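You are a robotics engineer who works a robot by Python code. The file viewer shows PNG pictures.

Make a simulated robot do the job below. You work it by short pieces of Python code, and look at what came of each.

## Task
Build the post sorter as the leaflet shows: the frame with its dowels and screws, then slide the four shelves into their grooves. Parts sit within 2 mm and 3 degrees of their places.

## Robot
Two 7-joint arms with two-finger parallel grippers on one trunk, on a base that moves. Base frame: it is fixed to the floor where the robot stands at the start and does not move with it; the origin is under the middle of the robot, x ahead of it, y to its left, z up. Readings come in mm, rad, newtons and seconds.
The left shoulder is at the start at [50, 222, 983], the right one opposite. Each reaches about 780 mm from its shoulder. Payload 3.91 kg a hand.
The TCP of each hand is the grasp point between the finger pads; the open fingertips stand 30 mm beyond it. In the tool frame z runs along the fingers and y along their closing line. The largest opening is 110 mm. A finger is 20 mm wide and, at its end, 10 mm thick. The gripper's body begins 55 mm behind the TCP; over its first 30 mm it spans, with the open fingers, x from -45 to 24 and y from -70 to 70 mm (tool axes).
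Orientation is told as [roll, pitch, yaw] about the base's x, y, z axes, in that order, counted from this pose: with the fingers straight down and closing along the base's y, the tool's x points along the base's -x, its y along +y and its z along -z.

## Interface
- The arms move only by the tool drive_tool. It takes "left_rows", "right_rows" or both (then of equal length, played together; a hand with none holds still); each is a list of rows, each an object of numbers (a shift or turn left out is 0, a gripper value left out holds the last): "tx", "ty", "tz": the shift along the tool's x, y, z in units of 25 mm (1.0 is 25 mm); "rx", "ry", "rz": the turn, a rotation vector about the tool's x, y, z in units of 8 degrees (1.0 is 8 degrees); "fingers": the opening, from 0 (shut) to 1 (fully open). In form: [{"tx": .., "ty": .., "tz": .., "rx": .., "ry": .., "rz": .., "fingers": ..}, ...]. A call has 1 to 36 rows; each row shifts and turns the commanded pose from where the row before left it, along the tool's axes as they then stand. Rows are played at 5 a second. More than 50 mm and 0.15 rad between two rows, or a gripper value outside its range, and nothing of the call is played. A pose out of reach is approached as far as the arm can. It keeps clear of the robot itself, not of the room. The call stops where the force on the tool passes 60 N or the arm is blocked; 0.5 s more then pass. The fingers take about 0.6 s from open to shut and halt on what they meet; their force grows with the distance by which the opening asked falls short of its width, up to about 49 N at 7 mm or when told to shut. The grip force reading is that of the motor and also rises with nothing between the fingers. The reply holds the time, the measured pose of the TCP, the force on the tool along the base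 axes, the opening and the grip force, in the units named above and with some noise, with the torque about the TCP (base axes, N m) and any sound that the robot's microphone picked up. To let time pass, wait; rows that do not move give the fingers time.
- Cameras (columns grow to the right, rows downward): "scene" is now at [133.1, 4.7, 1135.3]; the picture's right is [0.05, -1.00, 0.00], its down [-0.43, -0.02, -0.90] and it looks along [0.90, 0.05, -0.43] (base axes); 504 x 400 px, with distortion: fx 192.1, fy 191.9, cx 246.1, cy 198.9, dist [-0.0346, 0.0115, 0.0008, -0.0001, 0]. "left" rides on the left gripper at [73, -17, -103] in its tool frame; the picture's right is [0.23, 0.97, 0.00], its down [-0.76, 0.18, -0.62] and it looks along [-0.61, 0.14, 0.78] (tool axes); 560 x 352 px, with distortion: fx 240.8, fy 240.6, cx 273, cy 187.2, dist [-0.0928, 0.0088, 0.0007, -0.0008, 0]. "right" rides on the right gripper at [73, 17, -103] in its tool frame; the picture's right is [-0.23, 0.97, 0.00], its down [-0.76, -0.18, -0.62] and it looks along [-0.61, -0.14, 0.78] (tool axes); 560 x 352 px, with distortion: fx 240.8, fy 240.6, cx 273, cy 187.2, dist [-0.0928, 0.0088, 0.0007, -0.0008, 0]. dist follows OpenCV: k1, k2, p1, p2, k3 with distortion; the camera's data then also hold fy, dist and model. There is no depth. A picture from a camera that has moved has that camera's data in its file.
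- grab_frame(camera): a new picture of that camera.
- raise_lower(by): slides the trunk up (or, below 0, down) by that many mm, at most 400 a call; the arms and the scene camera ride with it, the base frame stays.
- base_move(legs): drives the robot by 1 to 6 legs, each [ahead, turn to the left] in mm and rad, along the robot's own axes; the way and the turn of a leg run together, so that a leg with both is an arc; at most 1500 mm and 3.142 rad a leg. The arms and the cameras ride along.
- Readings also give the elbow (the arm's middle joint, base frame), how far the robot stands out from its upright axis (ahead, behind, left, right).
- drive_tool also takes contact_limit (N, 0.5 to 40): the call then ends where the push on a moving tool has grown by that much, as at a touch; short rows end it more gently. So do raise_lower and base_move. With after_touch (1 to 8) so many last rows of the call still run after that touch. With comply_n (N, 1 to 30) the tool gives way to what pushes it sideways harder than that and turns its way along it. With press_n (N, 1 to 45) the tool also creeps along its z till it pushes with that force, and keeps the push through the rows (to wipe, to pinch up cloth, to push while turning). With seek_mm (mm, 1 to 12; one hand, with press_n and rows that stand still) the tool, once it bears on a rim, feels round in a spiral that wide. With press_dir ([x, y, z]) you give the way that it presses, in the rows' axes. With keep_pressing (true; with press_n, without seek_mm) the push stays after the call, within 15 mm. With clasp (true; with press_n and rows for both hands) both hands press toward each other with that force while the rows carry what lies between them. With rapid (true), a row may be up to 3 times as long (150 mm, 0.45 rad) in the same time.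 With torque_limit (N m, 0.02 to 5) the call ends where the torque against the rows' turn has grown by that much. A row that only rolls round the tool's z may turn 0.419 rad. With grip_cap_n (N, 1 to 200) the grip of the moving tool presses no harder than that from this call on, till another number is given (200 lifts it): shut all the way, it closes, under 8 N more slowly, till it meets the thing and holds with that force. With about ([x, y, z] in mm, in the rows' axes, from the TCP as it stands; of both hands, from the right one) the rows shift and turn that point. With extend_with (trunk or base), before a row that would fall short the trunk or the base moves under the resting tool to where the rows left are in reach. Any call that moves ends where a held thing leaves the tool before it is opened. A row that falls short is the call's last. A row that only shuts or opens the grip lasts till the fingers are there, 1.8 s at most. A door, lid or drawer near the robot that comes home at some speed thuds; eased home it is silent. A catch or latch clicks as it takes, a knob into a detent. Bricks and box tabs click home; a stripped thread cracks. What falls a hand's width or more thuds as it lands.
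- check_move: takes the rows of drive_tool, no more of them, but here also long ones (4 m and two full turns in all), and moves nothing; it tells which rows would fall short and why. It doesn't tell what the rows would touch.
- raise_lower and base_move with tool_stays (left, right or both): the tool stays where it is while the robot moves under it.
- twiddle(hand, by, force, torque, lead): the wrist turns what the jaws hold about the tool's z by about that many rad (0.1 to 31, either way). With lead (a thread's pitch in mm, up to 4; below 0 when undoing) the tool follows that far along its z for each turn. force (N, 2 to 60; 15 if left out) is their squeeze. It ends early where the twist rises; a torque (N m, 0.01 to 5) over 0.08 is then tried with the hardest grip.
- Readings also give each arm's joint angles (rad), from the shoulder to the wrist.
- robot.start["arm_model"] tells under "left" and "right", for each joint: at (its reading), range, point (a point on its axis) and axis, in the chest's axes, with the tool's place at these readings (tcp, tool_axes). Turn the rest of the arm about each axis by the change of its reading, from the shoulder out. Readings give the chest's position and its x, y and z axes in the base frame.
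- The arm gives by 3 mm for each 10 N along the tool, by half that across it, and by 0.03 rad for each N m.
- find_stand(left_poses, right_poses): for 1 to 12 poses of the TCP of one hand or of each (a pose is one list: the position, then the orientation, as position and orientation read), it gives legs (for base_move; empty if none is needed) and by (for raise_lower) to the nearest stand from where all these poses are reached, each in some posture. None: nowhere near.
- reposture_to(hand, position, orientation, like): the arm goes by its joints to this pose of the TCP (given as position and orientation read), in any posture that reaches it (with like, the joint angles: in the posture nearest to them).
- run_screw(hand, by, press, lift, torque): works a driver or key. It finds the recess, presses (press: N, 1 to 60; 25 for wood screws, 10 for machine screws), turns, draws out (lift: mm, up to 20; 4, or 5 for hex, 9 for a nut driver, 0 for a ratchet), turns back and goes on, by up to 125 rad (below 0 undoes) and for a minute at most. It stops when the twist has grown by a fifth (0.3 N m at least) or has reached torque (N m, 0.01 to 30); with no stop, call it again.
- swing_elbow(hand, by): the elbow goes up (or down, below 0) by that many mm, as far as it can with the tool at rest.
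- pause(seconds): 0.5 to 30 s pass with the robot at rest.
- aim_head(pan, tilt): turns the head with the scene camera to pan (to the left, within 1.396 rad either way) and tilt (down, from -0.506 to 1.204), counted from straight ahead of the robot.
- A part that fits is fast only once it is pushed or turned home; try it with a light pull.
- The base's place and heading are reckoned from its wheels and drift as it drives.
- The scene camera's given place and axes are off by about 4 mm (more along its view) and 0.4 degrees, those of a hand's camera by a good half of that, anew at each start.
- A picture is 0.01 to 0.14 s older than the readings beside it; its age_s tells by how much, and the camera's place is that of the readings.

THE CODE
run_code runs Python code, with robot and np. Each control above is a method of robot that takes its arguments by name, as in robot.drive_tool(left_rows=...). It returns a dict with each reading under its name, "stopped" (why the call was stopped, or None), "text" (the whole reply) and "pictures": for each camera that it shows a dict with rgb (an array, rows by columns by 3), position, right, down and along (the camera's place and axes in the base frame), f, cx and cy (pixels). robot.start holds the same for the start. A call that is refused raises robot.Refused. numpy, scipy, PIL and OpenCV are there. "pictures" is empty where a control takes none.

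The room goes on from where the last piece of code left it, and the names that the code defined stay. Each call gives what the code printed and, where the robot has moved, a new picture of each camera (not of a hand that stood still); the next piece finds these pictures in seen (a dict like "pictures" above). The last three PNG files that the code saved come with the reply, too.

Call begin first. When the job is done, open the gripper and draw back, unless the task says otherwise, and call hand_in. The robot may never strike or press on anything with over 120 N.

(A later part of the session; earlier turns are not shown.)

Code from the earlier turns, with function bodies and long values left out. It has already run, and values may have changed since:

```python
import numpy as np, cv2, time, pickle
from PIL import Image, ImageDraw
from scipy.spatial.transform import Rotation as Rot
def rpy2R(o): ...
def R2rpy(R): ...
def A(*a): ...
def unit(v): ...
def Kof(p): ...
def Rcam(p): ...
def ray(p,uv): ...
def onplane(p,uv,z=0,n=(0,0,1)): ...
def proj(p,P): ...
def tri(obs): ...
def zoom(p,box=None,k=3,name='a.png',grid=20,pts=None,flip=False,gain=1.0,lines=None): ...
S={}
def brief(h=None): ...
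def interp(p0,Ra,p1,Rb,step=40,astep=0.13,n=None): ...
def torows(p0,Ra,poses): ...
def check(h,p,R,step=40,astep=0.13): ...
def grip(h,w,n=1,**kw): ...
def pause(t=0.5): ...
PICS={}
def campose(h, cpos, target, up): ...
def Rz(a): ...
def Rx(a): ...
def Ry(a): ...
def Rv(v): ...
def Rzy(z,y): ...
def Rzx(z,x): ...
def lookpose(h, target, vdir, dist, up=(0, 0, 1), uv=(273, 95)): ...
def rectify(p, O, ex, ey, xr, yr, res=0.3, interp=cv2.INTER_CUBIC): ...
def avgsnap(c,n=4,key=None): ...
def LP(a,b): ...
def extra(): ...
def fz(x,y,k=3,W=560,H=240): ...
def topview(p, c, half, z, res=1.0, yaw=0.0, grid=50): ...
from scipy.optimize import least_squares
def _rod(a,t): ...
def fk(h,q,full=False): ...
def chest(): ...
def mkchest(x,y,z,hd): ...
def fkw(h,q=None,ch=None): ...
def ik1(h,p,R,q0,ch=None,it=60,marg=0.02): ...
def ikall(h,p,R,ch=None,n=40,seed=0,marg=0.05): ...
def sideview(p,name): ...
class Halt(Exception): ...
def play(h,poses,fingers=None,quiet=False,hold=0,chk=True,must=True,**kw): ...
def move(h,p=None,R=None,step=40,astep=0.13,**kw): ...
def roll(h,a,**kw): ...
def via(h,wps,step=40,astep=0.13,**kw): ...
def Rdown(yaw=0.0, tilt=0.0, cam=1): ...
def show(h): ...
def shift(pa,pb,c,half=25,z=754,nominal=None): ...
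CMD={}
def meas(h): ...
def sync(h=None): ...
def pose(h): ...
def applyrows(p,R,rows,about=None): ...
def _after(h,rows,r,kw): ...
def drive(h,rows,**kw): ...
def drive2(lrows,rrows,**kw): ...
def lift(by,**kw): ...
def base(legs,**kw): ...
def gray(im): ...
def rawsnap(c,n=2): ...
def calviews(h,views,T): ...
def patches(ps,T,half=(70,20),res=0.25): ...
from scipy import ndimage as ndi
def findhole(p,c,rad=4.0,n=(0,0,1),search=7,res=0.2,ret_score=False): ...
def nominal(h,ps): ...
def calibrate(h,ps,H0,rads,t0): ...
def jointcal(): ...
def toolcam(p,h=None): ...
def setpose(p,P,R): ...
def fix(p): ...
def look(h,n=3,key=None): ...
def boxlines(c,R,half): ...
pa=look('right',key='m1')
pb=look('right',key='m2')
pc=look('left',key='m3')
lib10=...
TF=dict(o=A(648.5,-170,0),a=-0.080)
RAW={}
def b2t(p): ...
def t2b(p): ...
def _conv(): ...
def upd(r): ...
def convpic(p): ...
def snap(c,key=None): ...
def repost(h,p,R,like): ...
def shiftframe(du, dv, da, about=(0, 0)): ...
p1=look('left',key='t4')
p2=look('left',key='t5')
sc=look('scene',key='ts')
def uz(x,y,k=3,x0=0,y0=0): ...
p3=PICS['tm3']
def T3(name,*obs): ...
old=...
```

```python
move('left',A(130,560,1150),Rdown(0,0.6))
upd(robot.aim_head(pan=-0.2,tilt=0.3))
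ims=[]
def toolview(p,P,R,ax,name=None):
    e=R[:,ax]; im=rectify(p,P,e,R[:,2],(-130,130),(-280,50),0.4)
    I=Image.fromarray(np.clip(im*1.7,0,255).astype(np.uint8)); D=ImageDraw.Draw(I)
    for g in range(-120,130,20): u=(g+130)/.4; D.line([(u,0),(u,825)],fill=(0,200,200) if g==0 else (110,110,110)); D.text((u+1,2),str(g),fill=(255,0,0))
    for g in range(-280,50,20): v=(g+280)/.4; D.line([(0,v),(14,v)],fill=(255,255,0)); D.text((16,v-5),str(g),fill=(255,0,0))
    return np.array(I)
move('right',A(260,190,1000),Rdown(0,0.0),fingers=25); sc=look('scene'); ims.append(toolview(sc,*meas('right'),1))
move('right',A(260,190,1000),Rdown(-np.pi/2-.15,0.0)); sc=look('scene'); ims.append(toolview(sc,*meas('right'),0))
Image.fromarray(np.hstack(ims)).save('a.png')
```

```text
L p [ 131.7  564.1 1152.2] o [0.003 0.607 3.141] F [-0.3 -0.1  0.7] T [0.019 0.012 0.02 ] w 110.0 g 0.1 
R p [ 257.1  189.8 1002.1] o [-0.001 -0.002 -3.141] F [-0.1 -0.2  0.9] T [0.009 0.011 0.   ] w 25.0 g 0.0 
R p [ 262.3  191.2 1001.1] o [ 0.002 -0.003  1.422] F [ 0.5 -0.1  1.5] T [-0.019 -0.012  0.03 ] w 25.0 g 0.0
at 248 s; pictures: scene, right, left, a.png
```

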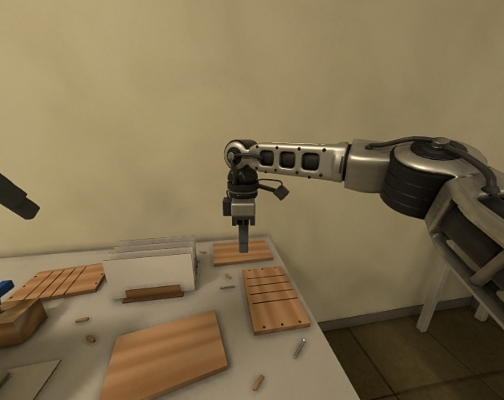

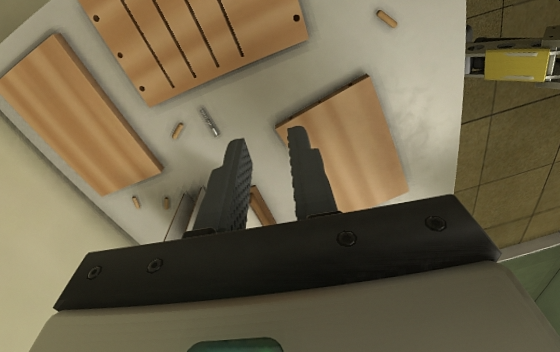

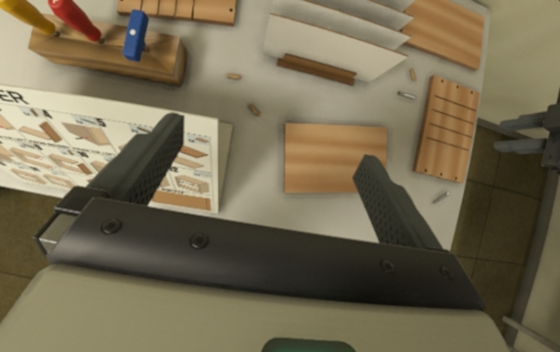

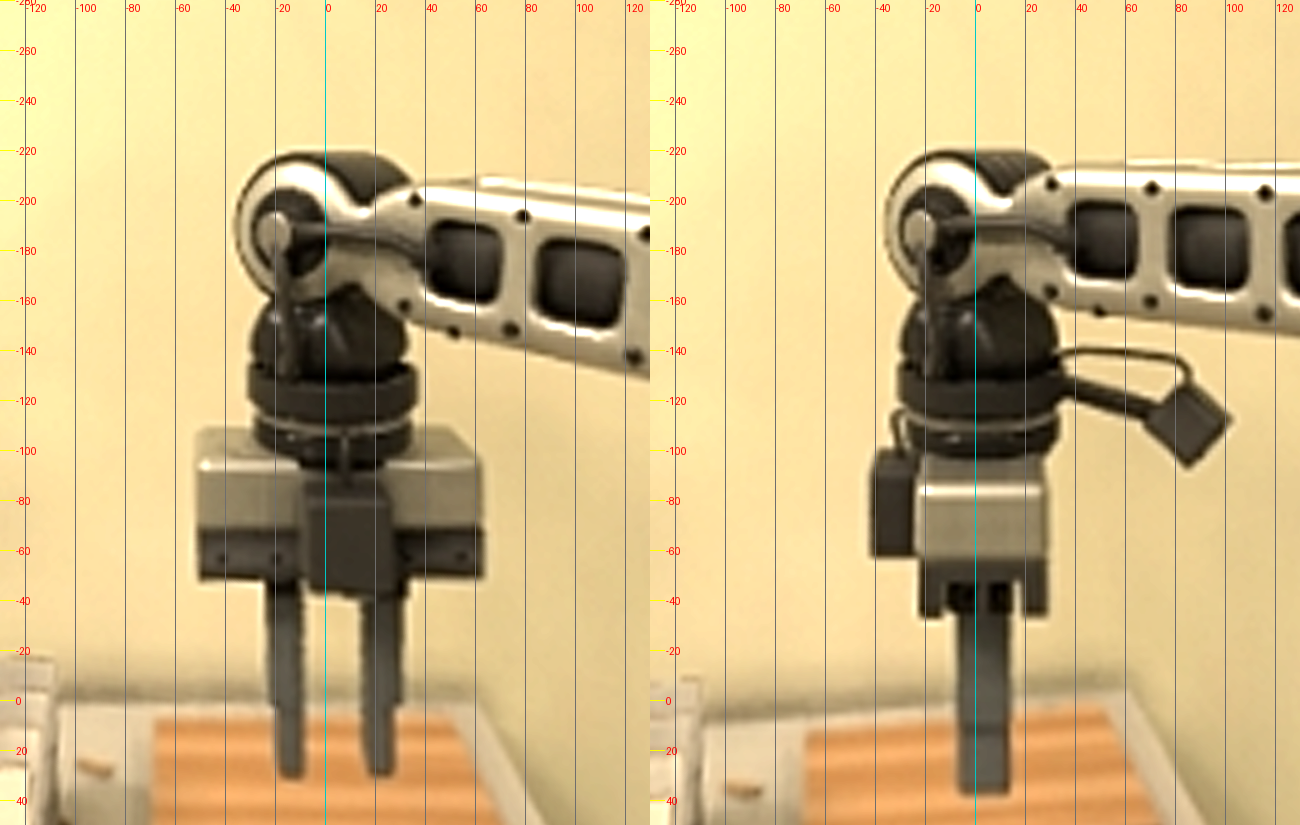

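```python
lib11=r'''
def gridpts(lo,hi,n):
    return np.array(np.meshgrid(*[np.linspace(a,b,k) for a,b,k in zip(lo,hi,n)])).reshape(3,-1).T
def handpts(h,w=30,fing=True):
    sy=1 if h=='right' else -1
    P=[gridpts((-24,-56,-105),(24,56,-55),(3,7,4)),gridpts((-46,-17,-102),(-24,17,-55),(2,3,3)),gridpts((66,sy*19-17,-133),(100,sy*19+17,-97),(3,3,3)),gridpts((35,sy*12-6,-143),(85,sy*12+6,-115),(3,2,2))]
    if fing:
        for s_ in(-1,1):
            P+=[gridpts((-10,s_*w/2,0),(10,s_*(w/2+10),30),(2,2,3)),gridpts((-10,s_*w/2,-55),(10,s_*(w/2+16),0),(2,2,4))]
    return np.vstack(P)
def sdbox(P,b):
    c,R,hf=b; q=np.abs((P-c)@R)-hf
    return np.linalg.norm(np.maximum(q,0),axis=1)+np.minimum(q.max(1),0)
def abox(lo,hi): lo=A(lo);hi=A(hi); return ((lo+hi)/2,np.eye(3),(hi-lo)/2)
_d=unit([149,0,262])
OBS=dict(wall=abox((720,-2000,0),(900,3000,2500)),leaf=(A(107,825,881),np.stack([np.cross([0,1,0],_d),A(0,1,0),_d],1),A(5,214,153)),
  leafs=abox((110,700,750),(220,950,900)),block=abox((275,735,750),(352,1020,816)),T=abox((271,776,815),(351,802,885)),red=abox((295,855,815),(327,887,947)),yel=abox((294,942,815),(326,974,947)),
  shelves=abox((382,332,750),(502,585,895)),rack=abox((366,368,750),(518,548,785)))
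TABLE=abox((0,0,720),(700,1290,750))
def clear_hand(h,p,R,w=30,skip=(),obs=None):
    obs=obs or OBS
    P=p+handpts(h,w)@R.T; Sx=np.array([p+R[:,2]*z for z in(-115,-140,-165,-190)]); out={}
    for k,b in obs.items():
        if k not in skip: out[k]=min(sdbox(P,b).min(),sdbox(Sx,b).min()-36)
    if 'table' not in skip:
        P=p+handpts(h,w,False)@R.T; out['table']=min(sdbox(P,TABLE).min(),sdbox(Sx,TABLE).min()-36)
    return out
def armspheres(h,q,ch=None):
    _,_,pts=fkw(h,q,ch); C=[];r=[]
    for t in np.linspace(0,1,8): C.append(pts[1]*(1-t)+pts[3]*t); r.append(68-12*t)
    for t in np.linspace(0.1,1,9): C.append(pts[3]*(1-t)+pts[5]*t); r.append(55-17*t)
    return np.array(C),A(r)
def clear_arm(h,q,ch=None,skip=(),obs=None):
    C,r=armspheres(h,q,ch); o=dict(obs or OBS); o['table']=TABLE
    return {k:(sdbox(C,b)-r).min() for k,b in o.items() if k not in skip}
def worst(d): k=min(d,key=d.get); return k,round(float(d[k]),1)
def clearnow(h,**kw):
    p,R=meas(h); print(h,'hand',worst(clear_hand(h,p,R,S[h+'_grip_width'],**kw)),'arm',worst(clear_arm(h,A(S[h+'_joint angles']),**kw)),'elbow',S[h+'_elbow'],S[h+'_joint angles'])
def woodness(im): im=im.astype(np.float32); return im[...,0]-im[...,1]
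def samp(I,uv): return ndi.map_coordinates(I,[uv[...,1],uv[...,0]],order=1,mode='nearest')
def handmask(p):
    m=np.zeros(p['rgb'].shape[:2],np.uint8)
    if p.get('h','scene')=='scene': return m
    tc=toolcam(p); w=p['S'][p['h']+'_grip_width']
    bs=[gridpts((-24,-56,-80),(25,56,-54),(3,9,3))]
    for s_ in(-1,1): bs+=[gridpts((-10,s_*w/2,0),(10,s_*(w/2+10),30),(2,2,2)),gridpts((-10,s_*w/2,-55),(10,s_*(w/2+16),0),(2,2,2))]
    for b in bs: cv2.fillConvexPoly(m,cv2.convexHull(proj(tc,b).astype(np.int32)),1)
    m[300:]=1
    return cv2.dilate(m,np.ones((5,5),np.uint8))
def boxedges(p,c,R,half,mode='sil',n=14):
    out=[]; e=R.T@(p['position']-c)
    for a in range(3):
        b,d=(a+1)%3,(a+2)%3
        for s1 in(-1,1):
            for s2 in(-1,1):
                v1=s1*e[b]>half[b]; v2=s2*e[d]>half[d]
                if (v1!=v2):
                    k=max(2,int(n*half[a]/120))
                    for t in (np.arange(k)+.5)/k*1.8-.9:
                        v=np.zeros(3); v[a]=t; v[b]=s1; v[d]=s2; out.append((v*half,np.eye(3)[a]))
    return out
def fitboxes(pics,c,R,boxes,dof=(0,1,5),searches=(12,6,3),thr=3.0,verbose=True,chan=woodness,extra_pts=(),prior=None):
    # boxes: list of (centre,half) in the object's frame; dof: indices of world translation (0-2) and world rotation (3-5)
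    c=A(c); Ws=[cv2.GaussianBlur(chan(p['rgb']),(0,0),0.7) for p in pics]; Ms=[handmask(p) for p in pics]; dof=list(dof)
    for sr in searches:
        obs=[]
        for p,W,M in zip(pics,Ws,Ms):
            for bc,hf in boxes:
                bc=A(bc); hf=A(hf)
                for v,a in boxedges(p,c+R@bc,R,hf):
                    X=c+R@(bc+v); Q=(X-p['position'])@Rcam(p)
                    if Q[2]<20 or Q[0]**2+Q[1]**2>3.5*Q[2]**2: continue
                    uv=proj(p,X); t=unit(proj(p,X+R@a)-uv); nn=A(t[1],-t[0])
                    vin=v-np.sign(v)*(1-a)*2
                    if (proj(p,c+R@(bc+vin))-uv)@nn>0: nn=-nn
                    ss=np.arange(-sr-1.5,sr+1.51,0.5); pts=uv+ss[:,None]*nn
                    if pts[:,0].min()<2 or pts[:,1].min()<2 or pts[:,0].max()>W.shape[1]-3 or pts[:,1].max()>W.shape[0]-3: continue
                    if samp(M,pts).max()>0: continue
                    pr=sum(samp(W,pts+k*t) for k in(-2,-1,0,1,2))/5; g=pr[:-4]-pr[4:]
                    i=g.argmax()
                    if i==0 or i==len(g)-1 or g[i]/2<thr: continue
                    d=0.5*(g[i-1]-g[i+1])/(g[i-1]-2*g[i]+g[i+1]); obs.append((p,bc+v,nn,uv+(ss[i+2]+d*.5)*nn))
        def ps(x):
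            y=np.zeros(6); y[dof]=x; return c+y[:3],Rv(y[3:]/100)@R
        def res(x):
            cc,RR=ps(x); r=[]
            for p in pics:
                ob=[o for o in obs if o[0] is p]
                if ob: r.append(((proj(p,cc+np.array([o[1] for o in ob])@RR.T)-np.array([o[3] for o in ob]))*np.array([o[2] for o in ob])).sum(1))
            for p,X,uv in extra_pts: r.append(3*(proj(p,cc+RR@A(X))-uv))
            return np.concatenate(r+[x*0.02])
        o=least_squares(res,np.zeros(len(dof)),loss='cauchy',f_scale=max(0.4,sr/6)); c,R=ps(o.x)
    if verbose:
        sd=np.sqrt(np.diag(np.linalg.inv(o.jac.T@o.jac)))*0.3
        print('fit',c.round(1),'rot',Rot.from_matrix(R).as_euler('xyz').round(4),'n',len(obs),'med',np.median(np.abs(o.fun[:len(obs)])).round(2),'sd',sd.round(2))
    return c,R
def overlay(p,c,R,boxes,k=3,name='a.png',box=None,pts=None,gain=1.0,pad=25,flip=False):
    L=[]
    for bc,hf in boxes: L+=[proj(p,l) for l in boxlines(c+R@A(bc),R,A(hf))]
    if box is None:
        q=np.vstack(L); box=(q[:,0].min()-pad,q[:,1].min()-pad,q[:,0].max()+pad,q[:,1].max()+pad)
    return zoom(p,box,k=k,lines=L,name=name,gain=gain,pts=None if pts is None else proj(p,pts),flip=flip)
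BOARD=[((0,0,0),(75,120,7.5))]
'''
open('lib11.py','w').write(lib11); exec(lib11)
upd(robot.aim_head(pan=0,tilt=0.8))
cB,RB=fitboxes([PICS['tm1']],b2t([870.5,188.3,757.5]),Rz(0.18),BOARD)
fitboxes([PICS['tm2']],b2t([870.5,188.3,757.5]),Rz(0.18),BOARD)
overlay(PICS['tm1'],cB,RB,BOARD,k=4)
```

```text
fit [191.9 376.3 757.5] rot [0.    0.    0.184] n 45 med 0.19 sd [0.11 0.16 0.15]
fit [191.1 381.8 757.5] rot [0.    0.    0.185] n 21 med 0.07 sd [0.11 0.31 0.14]
at 250 s; pictures: scene, a.png
```

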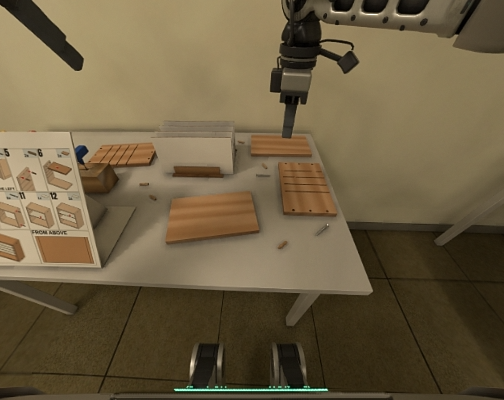

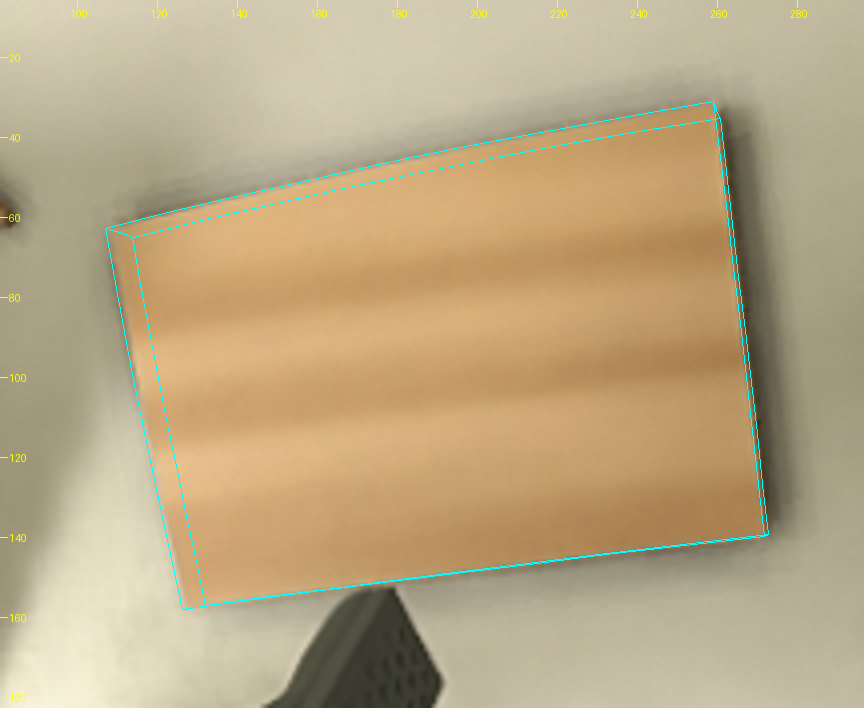

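```python
lib12=r'''
def touch(h,d,maxd,lim=4,step=2,quiet=True):
    p,R=pose(h); r=move(h,p+unit(d)*maxd,step=step,contact_limit=lim,quiet=True,must=False) if not quiet else None
    if quiet:
        rows=torows(p,R,interp(p,R,p+unit(d)*maxd,R,step))
        r=drive(h,rows,contact_limit=lim)
    ok=bool(r['stopped']) and 'as much as was asked' in r['stopped']
    print('touch' if ok else ('NO TOUCH '+str(r['stopped'])),S[h+'_position'],'F',S[h+'_ft_force'],'T',S[h+'_torque'])
    return ok
def force(h,t=0.6):
    pause(t); return S[h+'_ft_force'].copy(),S[h+'_torque'].copy()
def carry(p,R,c0,R0_,c1,R1):
    Q=R1@R0_.T; return c1+Q@(p-c0),Q@R
'''
open('lib12.py','w').write(lib12); exec(lib12)
Rg=Rdown(0.184,0)
move('right',A(192,376,900),Rg,fingers=110); move('right',A(192,376,805))
touch('right',(0,0,-1),20,5); print(force('right'))
p,R=pose('right'); move('right',p+A(0,0,-3)); print(force('right'))
p,R=pose('right'); p1,R1=carry(p,R,cB,RB,A(85,376,757.5),np.eye(3))
move('right',p1,R1,step=8,astep=0.03); print(force('right'))
move('right',p1+A(0,0,120))
p=look('right'); 
move('right',A(85,376,960),Rdown(0,0.3)); p=look('right'); cB,RB=fitboxes([p],A(85,376,757.5),np.eye(3),BOARD)
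```

```text
R p [194.3 374.4 903. ] o [ 0.001  0.    -2.954] F [ 0.2 -0.2  0. ] T [ 0.029  0.012 -0.02 ] w 109.8 g 0.0 
R p [194.8 376.6 806.7] o [ 0.001  0.    -2.958] F [ 0.1  0.  -0.6] T [ 0.002 -0.02  -0.03 ] w 109.8 g 0.2 
touch [191.9 376.4 795.2] F [ 0.2 -0.4  1. ] T [0.02  0.002 0.03 ]
(array([ 1. , -0.4, -0.3]), array([ 0.021, -0.008, -0.01 ]))
R p [191.9 376.4 795.2] o [ 0.     0.    -2.958] F [-0.9 -0.8  5.8] T [-0.023  0.038 -0.02 ] w 109.5 g 0.0 
(array([-1.1, -1.2,  5.9]), array([-0.004,  0.05 ,  0.02 ]))
R p [ 88.6 376.6 796.7] o [ 0.001  0.005 -3.135] F [ 4.1 -0.5 11. ] T [-0.096 -0.048  0.09 ] w 109.5 g 0.0 
(array([ 4.1,  0.4, 11. ]), array([-0.087, -0.047,  0.07 ]))
R p [ 84.  374.9 910.7] o [0.    0.003 3.139] F [-0.3  0.6  0. ] T [-0.012  0.019  0.   ] w 109.5 g 0.0 
R p [ 83.5 374.8 960.6] o [-0.003  0.3    3.139] F [-0.5 -0.3 -0.4] T [-0.018 -0.022  0.01 ] w 109.5 g 0.1 
fit [ 88.7 376.7 757.5] rot [0.    0.    0.008] n 40 med 0.04 sd [0.07 0.12 0.11]
at 265 s; pictures: scene, right
```

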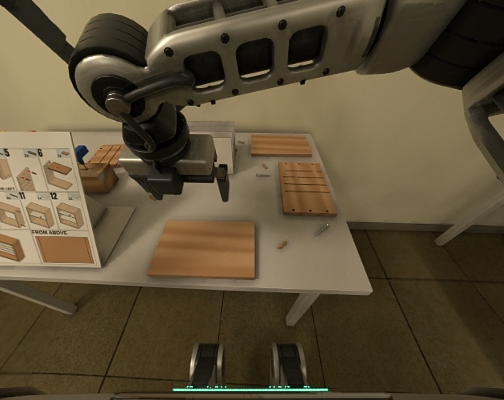

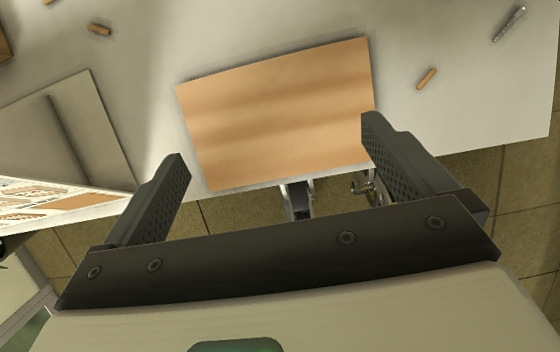

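```python
lib13=r'''
def finddowel(p,g,H=28,z=754):
    res=0.25; im=rectify(p,A(g[0],g[1],z),(1,0,0),(0,1,0),(-H,H),(-H,H),res).astype(np.float32)
    w=cv2.GaussianBlur((im[...,0]-im[...,1])/(im[...,0]+im[...,1]+40),(0,0),2); bg=np.median(w)
    lab,n=ndi.label(w>bg+0.5*(np.percentile(w,98.5)-bg)); best=None
    for k in range(1,n+1):
        yy,xx=np.nonzero(lab==k); area=len(xx)*res*res
        if not 90<area<450: continue
        P=np.c_[xx,yy]*res-H; m=P.mean(0); ev,V=np.linalg.eigh(np.cov((P-m).T))
        if best is None or np.linalg.norm(m)<np.linalg.norm(best[0]): best=(m,V[:,1],np.sqrt(ev*12))
    m,d,sz=best; a=np.arctan2(d[1],d[0]); a=(a+np.pi/2)%np.pi-np.pi/2
    c=A(g[0]+m[0],g[1]+m[1],z); print('dowel',c.round(1),'hd',round(a,3),'size',sz.round(1)); return c,a
def findscrew(p,g,a0=None,H=42,z=754):
    res=0.5; im=gray(rectify(p,A(g[0],g[1],z),(1,0,0),(0,1,0),(-H,H),(-H,H),res))
    lg=np.log(im+20); e=np.abs(cv2.GaussianBlur(lg,(0,0),0.7)-cv2.GaussianBlur(lg,(0,0),4)); e=np.minimum(e,np.percentile(e,97))
    k=66; yy,xx=np.mgrid[-k:k+1,-k:k+1]*res; best=(-1e9,)
    for a in (np.arange(0,np.pi,0.02) if a0 is None else a0+np.arange(-0.4,0.4,0.01)):
        s_=xx*np.cos(a)+yy*np.sin(a); t=-xx*np.sin(a)+yy*np.cos(a)
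        K=np.clip(25.5-np.abs(s_),0,1)*np.exp(-t**2/(2*3.0**2)); K=K/K.sum(); K2=np.clip(31-np.abs(s_),0,1)*np.clip(12-np.abs(t),0,1); K=(K-0.7*K2/K2.sum()).astype(np.float32)
        sc=cv2.filter2D(e,-1,K,borderType=cv2.BORDER_CONSTANT); m=int((H-16)/res); sc[:m]=-9; sc[-m:]=-9; sc[:,:m]=-9; sc[:,-m:]=-9
        i,j=np.unravel_index(sc.argmax(),sc.shape)
        if sc[i,j]>best[0]: best=(sc[i,j],i,j,a)
    c=A(g[0]-H+best[2]*res,g[1]-H+best[1]*res,z); print('screw',c.round(1),'hd',round(best[3],3)); return c,best[3]
def partview(p,c,a,L,H=36,res=0.15):
    I=topview(p,c,H,c[2],res,grid=10); D=ImageDraw.Draw(I); d=A(np.cos(a),np.sin(a)); n=A(-d[1],d[0])
    f=lambda q:((H-q[1])/res,(H-q[0])/res)
    for s_ in(-1,1):
        for t in(-1,1): x,y=f(d*s_*L/2+n*t*4); D.ellipse([x-2,y-2,x+2,y+2],fill=(0,255,0) if s_>0 else (255,0,0))
    return np.array(I)
def hcat(ims,name='a.png'):
    ims=[np.array(i) for i in ims]; H=max(i.shape[0] for i in ims)
    Image.fromarray(np.hstack([np.pad(i,((0,H-i.shape[0]),(0,4),(0,0))) for i in ims])).save(name)
def vcat(ims,name='a.png'):
    ims=[np.array(i) for i in ims]; W=max(i.shape[1] for i in ims)
    Image.fromarray(np.vstack([np.pad(i,((0,4),(0,W-i.shape[1]),(0,0))) for i in ims])).save(name)
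'''
open('lib13.py','w').write(lib13); exec(lib13)
move('right',A(103,187,850),Rdown(-0.9,0)); p=look('right'); c1,a1=finddowel(p,(103,187)); v1=partview(p,c1,a1,30)
move('right',A(153,76,850),Rdown(-0.9,0)); p=look('right'); cs,as_=findscrew(p,(153,76)); v2=partview(p,cs,as_,50)
hcat([v1,v2])
```

```text
R p [103.7 186.3 849.5] o [0.001 0.001 2.243] F [0.2 0.1 0.8] T [-0.009 -0.011 -0.01 ] w 109.5 g 0.0 
dowel [104.4 186.5 754. ] hd -0.855 size [ 7.6 29.9]
R p [151.4  74.8 852.2] o [ 0.002 -0.002  2.245] F [1.7 0.4 0.7] T [-0.001  0.01   0.02 ] w 109.5 g 0.1 
screw [153.  75. 754.] hd 2.28
at 269 s; pictures: scene, right, a.png
```

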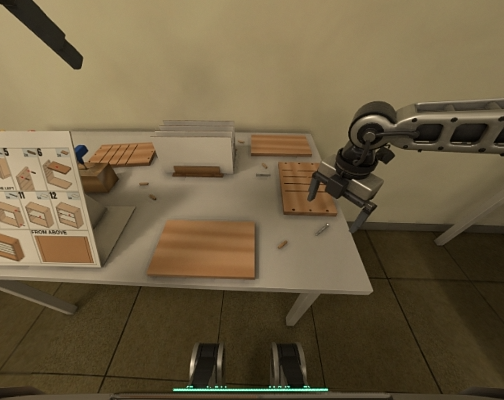

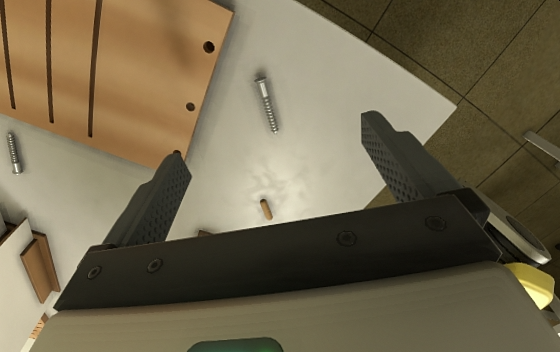

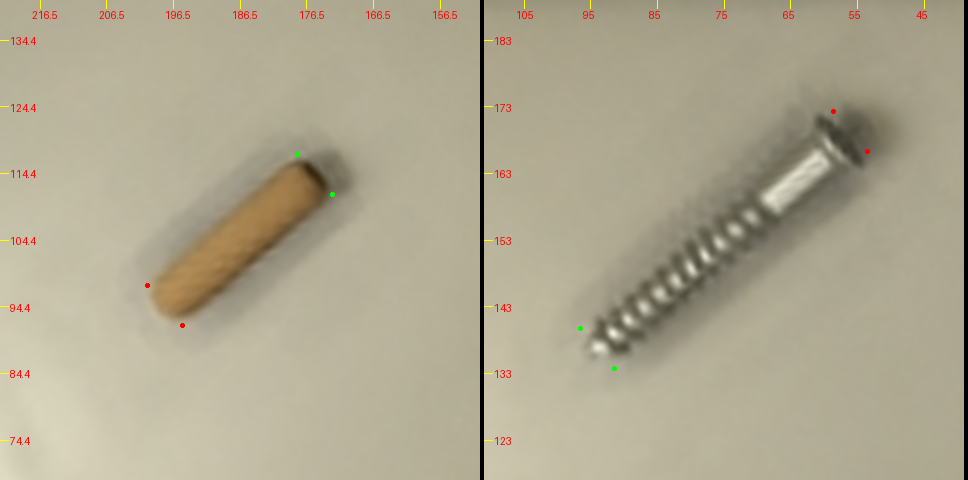

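```python
lib14=r'''
def fing(h,w,n=1,quiet=False,**kw):
    r=drive(h,[{'fingers':float(np.clip(w/110,0,1))}]+[{} for _ in range(n)],**kw)
    if not quiet: brief(h)
    extra(); return r
def settle(h,p,R=None,tol=1.6,n=2):
    for i in range(n):
        e=meas(h)[0]-p
        if np.linalg.norm(e)<tol: return
        p0,R0_=pose(h); move(h,p+0.01,R,quiet=True)
def tipz(R,w=22):
    return min((R@A(sx*10,sy*(w/2+10),30))[2] for sx in(-1,1) for sy in(-1,1))
def grasp_pose(c,R,off=0.0,w=22):
    # TCP such that the lowest fingertip corner is on the table and the pad's middle at the part's height is at c + off along the tool's heading
    z=750-tipz(R,w); pts=[]
    xs=np.linspace(-10,10,41)
    h=754-z
    cand=[]
    for x in xs:
        zz=(h-R[2,0]*x)/R[2,2]
        if zz<=30: cand.append(R@A(x,0,zz))
    m=np.mean(cand,0); return A(c[0]-m[0],c[1]-m[1],z)
def pick(h,c,R,w=22,cap=25,up=60,appr=None):
    p=grasp_pose(c,R,w=w); appr=A(0,0,1) if appr is None else unit(appr)
    move(h,p+A(0,0,8)+appr*25,R,fingers=w,quiet=True); move(h,p+A(0,0,7),R,quiet=True,step=15)
    touch(h,(0,0,-1),12,3)
    print('off',(meas(h)[0]-p).round(1))
    fing(h,0,2,grip_cap_n=cap)
    p,R=pose(h); move(h,p+A(0,0,up),step=15)
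def place(h,c,R,w=20,up=60):
    p=grasp_pose(c,R)
    move(h,p+A(0,0,40),R,quiet=True); move(h,p+A(0,0,7),R,quiet=True,step=15)
    touch(h,(0,0,-1),12,3)
    fing(h,w,2,quiet=True); p,R=pose(h); move(h,p+A(0,0,12),step=4,quiet=True); move(h,p+A(0,0,up),quiet=True)
'''
open('lib14.py','w').write(lib14); exec(lib14)
pick('right',c1,Rdown(a1,0))
p=look('right'); zoom(p,(200,80,360,220),k=5,gain=1.3)
```

```text
touch [106.  188.4 780.3] F [-0.1 -0.5  0.5] T [-0.012  0.029  0.01 ]
off [1.6 1.9 0.3]
R p [106.5 187.3 781.2] o [0.001 0.004 2.286] F [ 0.6  0.3 -0.5] T [-0.002  0.02  -0.05 ] w 6.1 g 35.3 
R p [107.2 188.2 840.7] o [0.    0.004 2.286] F [ 0.5  0.5 -0.1] T [0.018 0.022 0.02 ] w 6.1 g 35.2
at 276 s; pictures: scene, right, a.png
```

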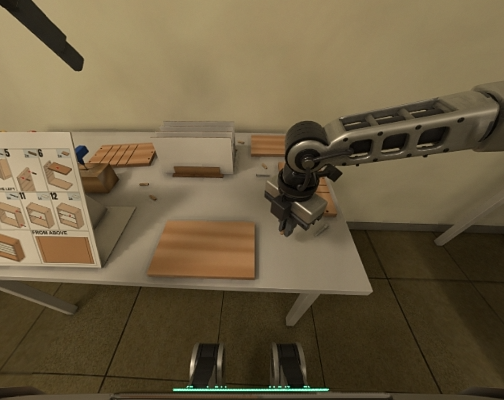

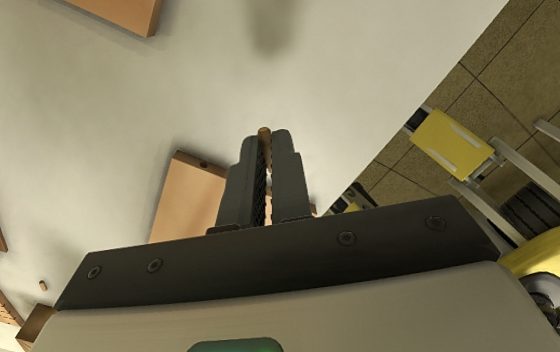

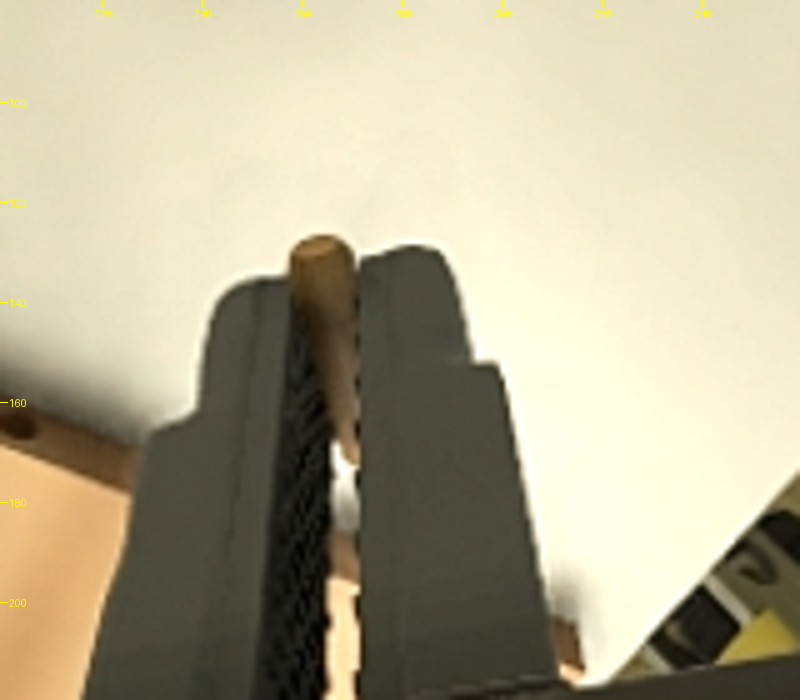

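```python
DS=[A(u,v,754) for u in(205,262) for v in(380,420,460,500)]; SS=[A(325,v,754) for v in(380,420,460,500)]
place('right',DS[0],Rdown(0,0))
p=look('right'); c,a=finddowel(p,DS[0]); pause(3); p=look('right'); c,a=finddowel(p,DS[0])
move('right',A(153,75,860),Rdown(as_,0,cam=-1),quiet=True)
pick('right',cs+A(np.cos(as_),np.sin(as_),0)*-3,Rdown(as_,0,cam=-1))
p=look('right'); zoom(p,(200,80,360,220),k=4,gain=1.3)
```

```text
touch [204.5 380.5 778.8] F [-0.5 -0.1 -0.1] T [-0.017 -0.041 -0.02 ]
dowel [202.8 380.6 754. ] hd -0.001 size [ 8.  30.4]
dowel [202.8 380.6 754. ] hd 0.003 size [ 8.  30.5]
touch [154.3  72.6 780.2] F [-0.3 -0.   2.2] T [-0.001  0.01   0.03 ]
off [-0.7 -0.1  0.2]
R p [154.2  73.  780.3] o [-0.002  0.007  2.278] F [0.  0.7 0.1] T [0.019 0.012 0.   ] w 5.7 g 23.0 
R p [156.5  73.1 839.6] o [-0.002  0.007  2.278] F [ 0.2 -0.6  0.4] T [0.02  0.002 0.02 ] w 5.7 g 22.6
at 296 s; pictures: scene, right, a.png
```

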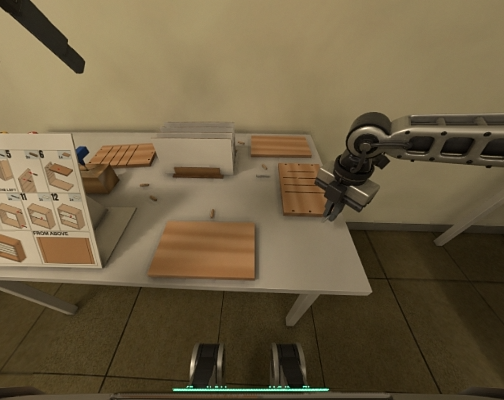

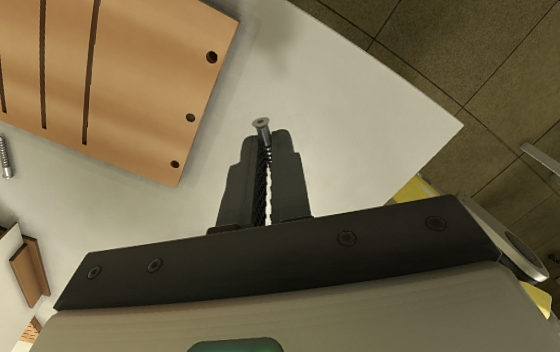

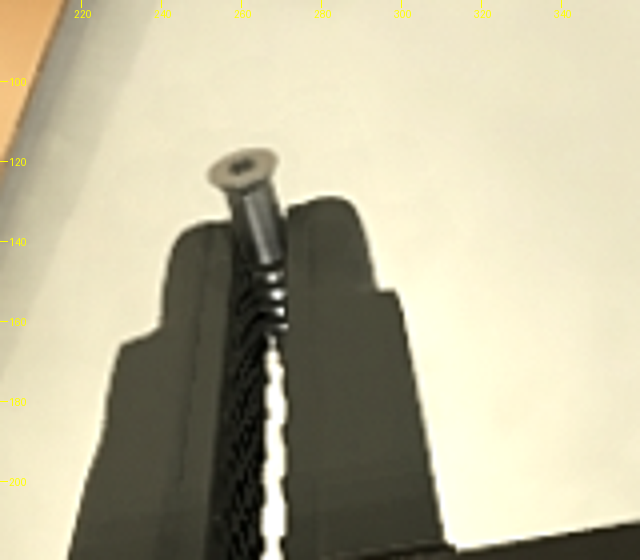

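```python
lib15=r'''
def okrows(h,poses):
    p0,Ra=pose(h); t=robot.check_move(**{h+'_rows':torows(p0,Ra,poses)})['text']; return 'every row is in reach' in t,t
def swingtwist(p0,Ra,p,R,k=0,step=40,astep=0.13):
    # path with the tool's z going the short way and the roll by the short way + k full turns
    z0,z1=Ra[:,2],R[:,2]; ax=np.cross(z0,z1); an=np.arctan2(np.linalg.norm(ax),z0@z1); sw=unit(ax)*an if an>1e-6 else np.zeros(3)
    tw=Rot.from_matrix((Rv(sw)@Ra).T@R).as_rotvec()[2]+2*np.pi*k
    n=max(1,int(np.ceil(np.linalg.norm(p-p0)/step)),int(np.ceil(np.hypot(an,tw)/astep)))
    return [(p0+(p-p0)*i/n,Rv(sw*i/n)@Ra@Rz(tw*i/n)) for i in range(1,n+1)],tw
def goto(h,p=None,R=None,**kw):
    p0,Ra=pose(h); p=p0 if p is None else A(p); R=Ra if R is None else R
    P,tw=swingtwist(p0,Ra,p,R); ok,t=okrows(h,P[:36])
    if ok: return play(h,P,**kw)
    for tw2 in (tw-2*np.pi*np.sign(tw),):
        # roll part of the way on the spot, then go on
        for fr in(0.7,0.4,1.0):
            a=tw2*fr; n=int(np.ceil(abs(a)/0.38)); P1=[(p0,Ra@Rz(a*(i+1)/n)) for i in range(n)]
            P2,tw3=swingtwist(p0,P1[-1][1],p,R)
            if abs(tw3+a-tw2)>0.1: continue
            if len(P1+P2)>36: P2c=P2[len(P2)%2==0::2]
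            else: P2c=P2
            if okrows(h,(P1+P2c)[:36])[0]: return play(h,P1+P2,**kw)
    raise Halt(t)
'''
open('lib15.py','w').write(lib15); exec(lib15)
goto('right',A(300,380,860),Rdown(0,0,cam=-1)); clearnow('right')
place('right',SS[0],Rdown(0,0,cam=-1))
p=look('right'); c,a=findscrew(p,SS[0],0)
goto('right',A(330,228,880),Rdown(0,0.25)); p=look('right'); cs,as_=findscrew(p,(377,228)); v2=partview(p,cs,as_,50,res=.2)
move('right',A(390,222,880),Rdown(0.3,0.3)); p=look('right'); c1,a1=finddowel(p,(433,222)); v1=partview(p,c1,a1,30,res=.2)
hcat([v1,v2])
```

```text
Traceback (most recent call last):
  File "code46", line 27, in <module>
    goto('right',A(300,380,860),Rdown(0,0,cam=-1)); clearnow('right')
    ~~~~^^^^^^^^^^^^^^^^^^^^^^^^^^^^^^^^^^^^^^^^^^
Halt: right hand would fall short: row 12, 13, 14, 15, 16, 17, 18 (row 12: joint 3, 7 at its end (1 is at the shoulder); short by 18.0 mm and 0.122 rad; no clear posture reaches the last pose from here; it does with the base 100.0 mm ahead and 0.0 to the left; it does with the tool turned by [0.349, -0.401, 0.0] rad about the base axes; with extend_with the robot looks for a place from which the rows are in reach)
at 296 s; pictures: scene
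```

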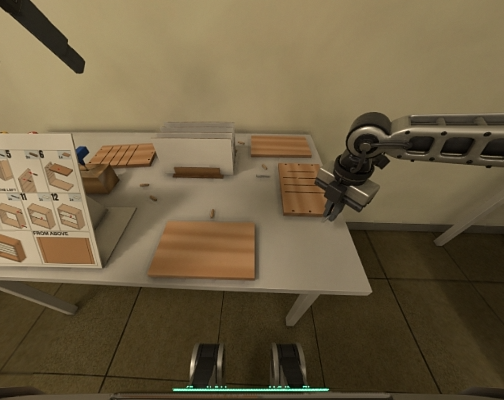

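```python
lib16=r'''
def driveto(u,v,hd,back=False,**kw):
    x,y,h0=S['robot x, y, heading']; d=A(u-x,v-y); L=np.linalg.norm(d); wrap=lambda a:(a+np.pi)%(2*np.pi)-np.pi
    if L<3: return base([[0,wrap(hd-h0)]],**kw)
    a=np.arctan2(d[1],d[0])
    if back: a=wrap(a+np.pi); L=-L
    if abs(wrap(a-h0))>0.01: base([[0,wrap(a-h0)]],**kw)
    if S['stopped']: raise Halt('base')
    r=base([[L,0]],**kw)
    if S['stopped']: raise Halt('base')
    e=wrap(hd-S['robot x, y, heading'][2])
    if abs(e)>0.01: base([[0,e]],**kw)
def tablefit(p,apply=False,front=(20,600),right=(20,420),sr=25):
    # front and right edge of the table top: bright inside, dark floor outside
    g=cv2.GaussianBlur(np.log(gray(p['rgb'])+20),(0,0),0.6); M=handmask(p); obs=[]
    for kind,rg in(('f',front),('r',right)):
        if rg is None: continue
        for t in np.linspace(rg[0],rg[1],30):
            ss=np.arange(-sr,sr,0.5); P=np.array([A(s_,t,750) if kind=='f' else A(t,s_,750) for s_ in ss]); uv=proj(p,P)
            if uv.min()<2 or uv[:,0].max()>g.shape[1]-3 or uv[:,1].max()>g.shape[0]-3 or samp(M,uv).max()>0: continue
            pr=samp(g,uv); k=4; d=pr[2*k:]-pr[:-2*k]; i=d.argmax()
            if d[i]>0.25: obs.append((kind,t,ss[i+k]))
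    def res(x): return A([ (s_-(x[0]-x[2]*t/1000) if k=='f' else s_-(x[1]+x[2]*t/1000)) for k,t,s_ in obs]+[x[0]*.01,x[1]*.01])
    o=least_squares(res,np.zeros(3),loss='cauchy',f_scale=1); x=o.x
    print('table corner seen at',x[:2].round(1),'turn',round(x[2]/1000,4),'n',sum(k=='f' for k,_,_ in obs),sum(k=='r' for k,_,_ in obs),'med',np.median(np.abs(o.fun)).round(2))
    if apply: shiftframe(-x[0],-x[1],-x[2]/1000,about=x[:2])
    return x
'''
open('lib16.py','w').write(lib16); exec(lib16)
tablefit(PICS['tm2']); tablefit(PICS['ts'])
move('right',A(60,60,1000)); move('left',A(40,520,1150),Rdown(0,0.5))
driveto(-150,345,0)
sc=look('scene'); tablefit(sc); clearnow('left'); clearnow('right')
```

```text
table corner seen at [-0.8 -0.3] turn 0.0001 n 28 9 med 0.22
table corner seen at [-2.6 -0.5] turn -0.001 n 29 13 med 0.35
R p [ 59.7  59.  999.3] o [-0.002  0.009  2.278] F [ 0.6 -0.1 -0.7] T [-0.011  0.009  0.02 ] w 5.7 g 22.9 
L p [  39.4  524.2 1152.2] o [-0.006  0.503 -3.141] F [ 1.2 -0.7  0. ] T [-0.008 -0.021 -0.02 ] w 110.0 g 0.1 
base [-267.438  260.06     0.616] chest [-265.3  259.5 1057.6]
STOP stopped in leg 1: the robot was blocked (the scanner: something stands in the base's way); the commanded pose is now the measured one
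  >> stops so far: 1 | stopped in leg 1: the robot was blocked (the scanner: something stands in the base's way); the commanded pose is now the measured one
base [-174.949  326.463    0.608] chest [-175.5  323.8 1057.7]
  >> stops so far: 1
base [-176.38   325.546    0.02 ] chest [-175.4  323.8 1057.7]
table corner seen at [ 5.3 -0.1] turn 0.002 n 30 17 med 0.27
left hand ('leaf', 110.9) arm ('leaf', 212.9) elbow [ -48.  811. 1168.] [2.423, 1.14, -1.421, 2.14, -1.171, 1.864, 1.04]
right hand ('table', 304.0) arm ('table', 262.4) elbow [  24. -141. 1144.] [2.128, 1.044, -1.681, 2.211, -1.131, 1.703, 2.075]
at 310 s; pictures: scene, right, left
```

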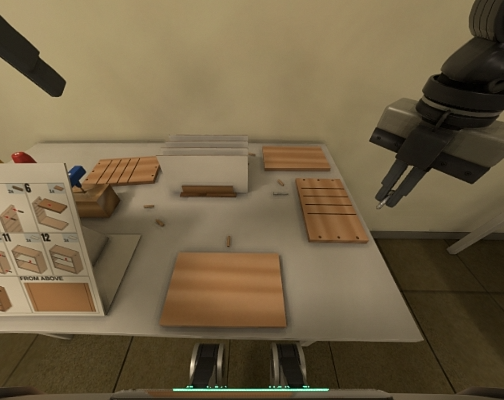

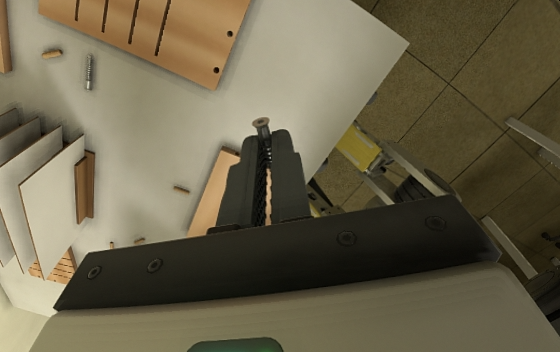

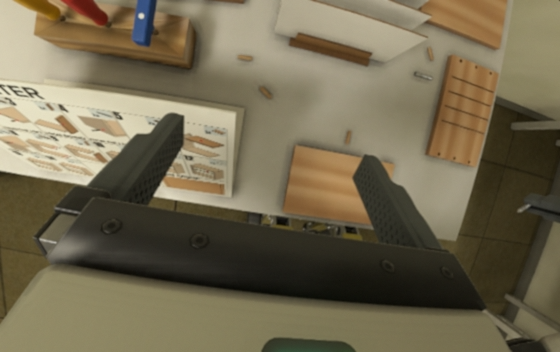

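```python
lib17=r'''
def base(legs,**kw):
    r=upd(robot.base_move(legs=[[float(a),float(b)] for a,b in legs],**kw)); st=r['stopped']
    if st: print('STOP',st)
    pause(0.5); sync(); S['stopped']=st; print('base',S['robot x, y, heading'],'chest',S['chest position']); return r
def lift(by,**kw):
    r=upd(robot.raise_lower(by=float(by),**kw)); st=r['stopped']
    if st: print('STOP',st)
    pause(0.5); sync(); S['stopped']=st; print('chest',S['chest position']); return r
def extra():
    std=('t:','left_','right_','trunk travel','robot x','stands out','chest','head pan','left joints allow','right joints allow','stops so far')
    L=[l for l in (S['text'] or '').split('\n') if l.strip() and not l.startswith(std)]
    if L: print('  >>',' | '.join(L))
'''
open('lib17.py','w').write(lib17); exec(lib17)
move('right',A(100,150,1000),Rdown(0,0.15)); p=look('right'); tablefit(p,apply=True); sc=look('scene'); tablefit(sc); print(S['robot x, y, heading'])
goto('right',A(310,380,860),Rdown(0,0,cam=-1)); clearnow('right')
place('right',SS[0],Rdown(0,0,cam=-1))
p=look('right'); c,a=findscrew(p,SS[0],0)
goto('right',A(330,228,880),Rdown(0,0.25)); p=look('right'); cs,as_=findscrew(p,(377,228)); v2=partview(p,cs,as_,50,res=.2)
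move('right',A(390,222,880),Rdown(0.3,0.3)); p=look('right'); c1,a1=finddowel(p,(433,222)); v1=partview(p,c1,a1,30,res=.2)
hcat([v1,v2])
```

```text
R p [  97.8  148.7 1000. ] o [-0.001  0.151 -3.141] F [ 0.4  0.6 -0.5] T [0.008 0.031 0.01 ] w 5.7 g 23.0 
table corner seen at [-0.4 -0.2] turn 0.002 n 17 12 med 0.13
table corner seen at [5.6 0.1] turn -0.0 n 30 20 med 0.36
[-175.321  326.136    0.018]
R p [309.6 378.5 858.6] o [ 0.     0.006 -0.   ] F [-0.1 -0.1 -0.2] T [-0.01  -0.001 -0.02 ] w 5.7 g 22.5 
right hand ('shelves', 31.9) arm ('shelves', 131.8) elbow [ 177.  120. 1051.] [1.546, 0.026, -1.571, 1.175, -1.588, 1.562, -1.972]
touch [327.5 380.3 779.6] F [ 1.5 -0.4 -0.7] T [-0.041  0.007  0.   ]
screw [340.5 381.  754. ] hd 0.11
R p [329.5 227.6 878.9] o [-0.005  0.25   3.136] F [ 0.7  0.6 -0.9] T [0.008 0.031 0.03 ] w 19.8 g 0.0 
screw [379.5 229.5 754. ] hd 1.62
R p [391.4 224.6 879.5] o [ 0.002  0.293 -2.837] F [0.3 0.2 0.3] T [-0.019 -0.012 -0.03 ] w 19.8 g 0.1 
dowel [435.7 223.3 754. ] hd 0.547 size [ 7.9 28.8]
at 331 s; pictures: scene, right, a.png
```

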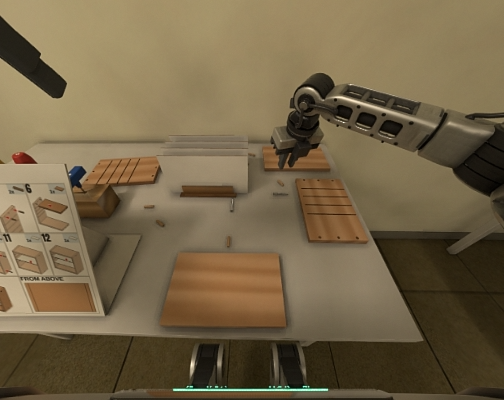

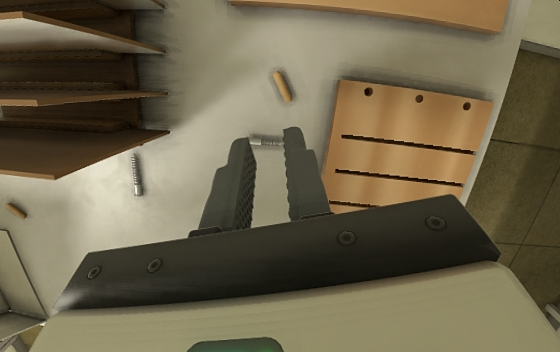

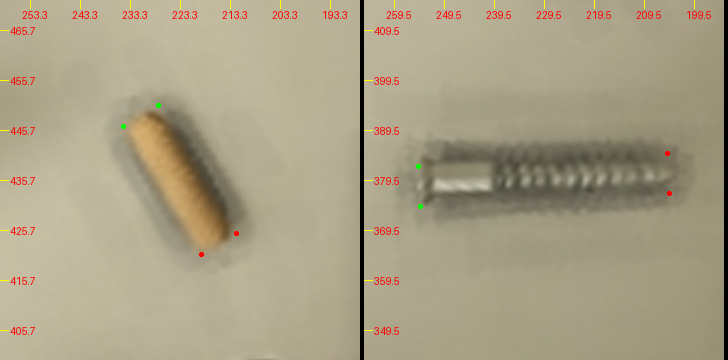

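```python
lib18=r'''
SKIP=set(); MINC=[5.0]; HELD={'left':None,'right':None}
def pathclear(h,poses,w=None,skip=()):
    w=S[h+'_grip_width'] if w is None else w; q=A(S[h+'_joint angles']); sk=set(skip)|SKIP; bh=('',1e9,0); ba=('',1e9,0)
    for i,(p,R) in enumerate(poses):
        k,v=worst(clear_hand(h,p,R,w,sk))
        if v<bh[1]: bh=(k,v,i)
        if HELD[h] is not None:
            P=p+HELD[h]@R.T
            for k,b in OBS.items():
                if k in sk: continue
                v=round(float(sdbox(P,b).min()),1)
                if v<bh[1]: bh=('held:'+k,v,i)
        q,ok=ik1(h,p,R,q,it=8); k,v=worst(clear_arm(h,q,skip=sk-{'table'}))
        if v<ba[1]: ba=(k,v,i)
    return bh,ba
def play(h,poses,fingers=None,quiet=False,hold=0,chk=True,must=True,skip=(),**kw):
    p0,Ra=pose(h)
    bh,ba=pathclear(h,poses,max(fingers or 0,S[h+'_grip_width']),skip)
    if bh[1]<MINC[0] or ba[1]<MINC[0]+5: raise Halt('clearance hand %s arm %s'%(bh,ba))
    if bh[1]<15 or ba[1]<40: print('  tight: hand',bh,'arm',ba)
    rows=torows(p0,Ra,poses)+[{} for _ in range(hold)]
    if fingers is not None: rows[0]['fingers']=float(np.clip(fingers/110,0,1))
    for i in range(0,len(rows),36):
        if chk:
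            t=robot.check_move(**{h+'_rows':rows[i:i+36]})['text']
            if 'every row is in reach' not in t: raise Halt(t)
        r=drive(h,rows[i:i+36],**kw)
        if r['stopped']: break
    if not quiet or r['stopped']: brief(h)
    extra()
    if must and ((r['stopped'] and 'contact_limit' not in kw and 'torque_limit' not in kw) or 'out of reach' in r['text']): raise Halt(str(r['stopped']))
    return r
'''
open('lib18.py','w').write(lib18); exec(lib18)
for nm,c,R in [('S2',cs,Rdown(-1.52,0.25)),('D4',c1,Rdown(a1,0.2)),('SS',A(315,420,754),Rdown(0,0.25)),('SS-',A(315,420,754),Rdown(0,0.0,-1)),('DS',DS[4],Rdown(0,0.2))]:
    print(nm,worst(clear_hand('right',grasp_pose(c,R),R)), len(ikall('right',grasp_pose(c,R),R,n=8)))
pick('right',c1,Rdown(a1,0.2))
goto('right',A(300,250,900),Rdown(0,0.2),quiet=True)
place('right',DS[4],Rdown(0,0.2)); p=look('right'); finddowel(p,DS[4])
```

```text
S2 ('shelves', 27.0) 1
D4 ('shelves', 57.2) 3
SS ('shelves', 5.3) 1
SS- ('shelves', 21.0) 2
DS ('shelves', 46.8) 0
touch [430.6 219.8 781.5] F [-0.5 -0.   0.5] T [-0.02  -0.002 -0.04 ]
off [-0.3 -0.6  0.1]
R p [430.6 219.6 781.5] o [-0.001  0.197 -2.594] F [0.7 0.4 0.7] T [-0.019 -0.012  0.   ] w 6.4 g 34.2 
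R p [429. 217. 840.] o [-0.001  0.197 -2.594] F [0.1 0.  0.3] T [-0.028 -0.022  0.02 ] w 6.4 g 34.6 
touch [256.3 380.9 781.3] F [ 0.2 -0.8 -0.5] T [-0.048 -0.024 -0.02 ]
dowel [263.5 380.5 754. ] hd -0.005 size [ 7.7 29.6]
at 345 s; pictures: scene, right
```

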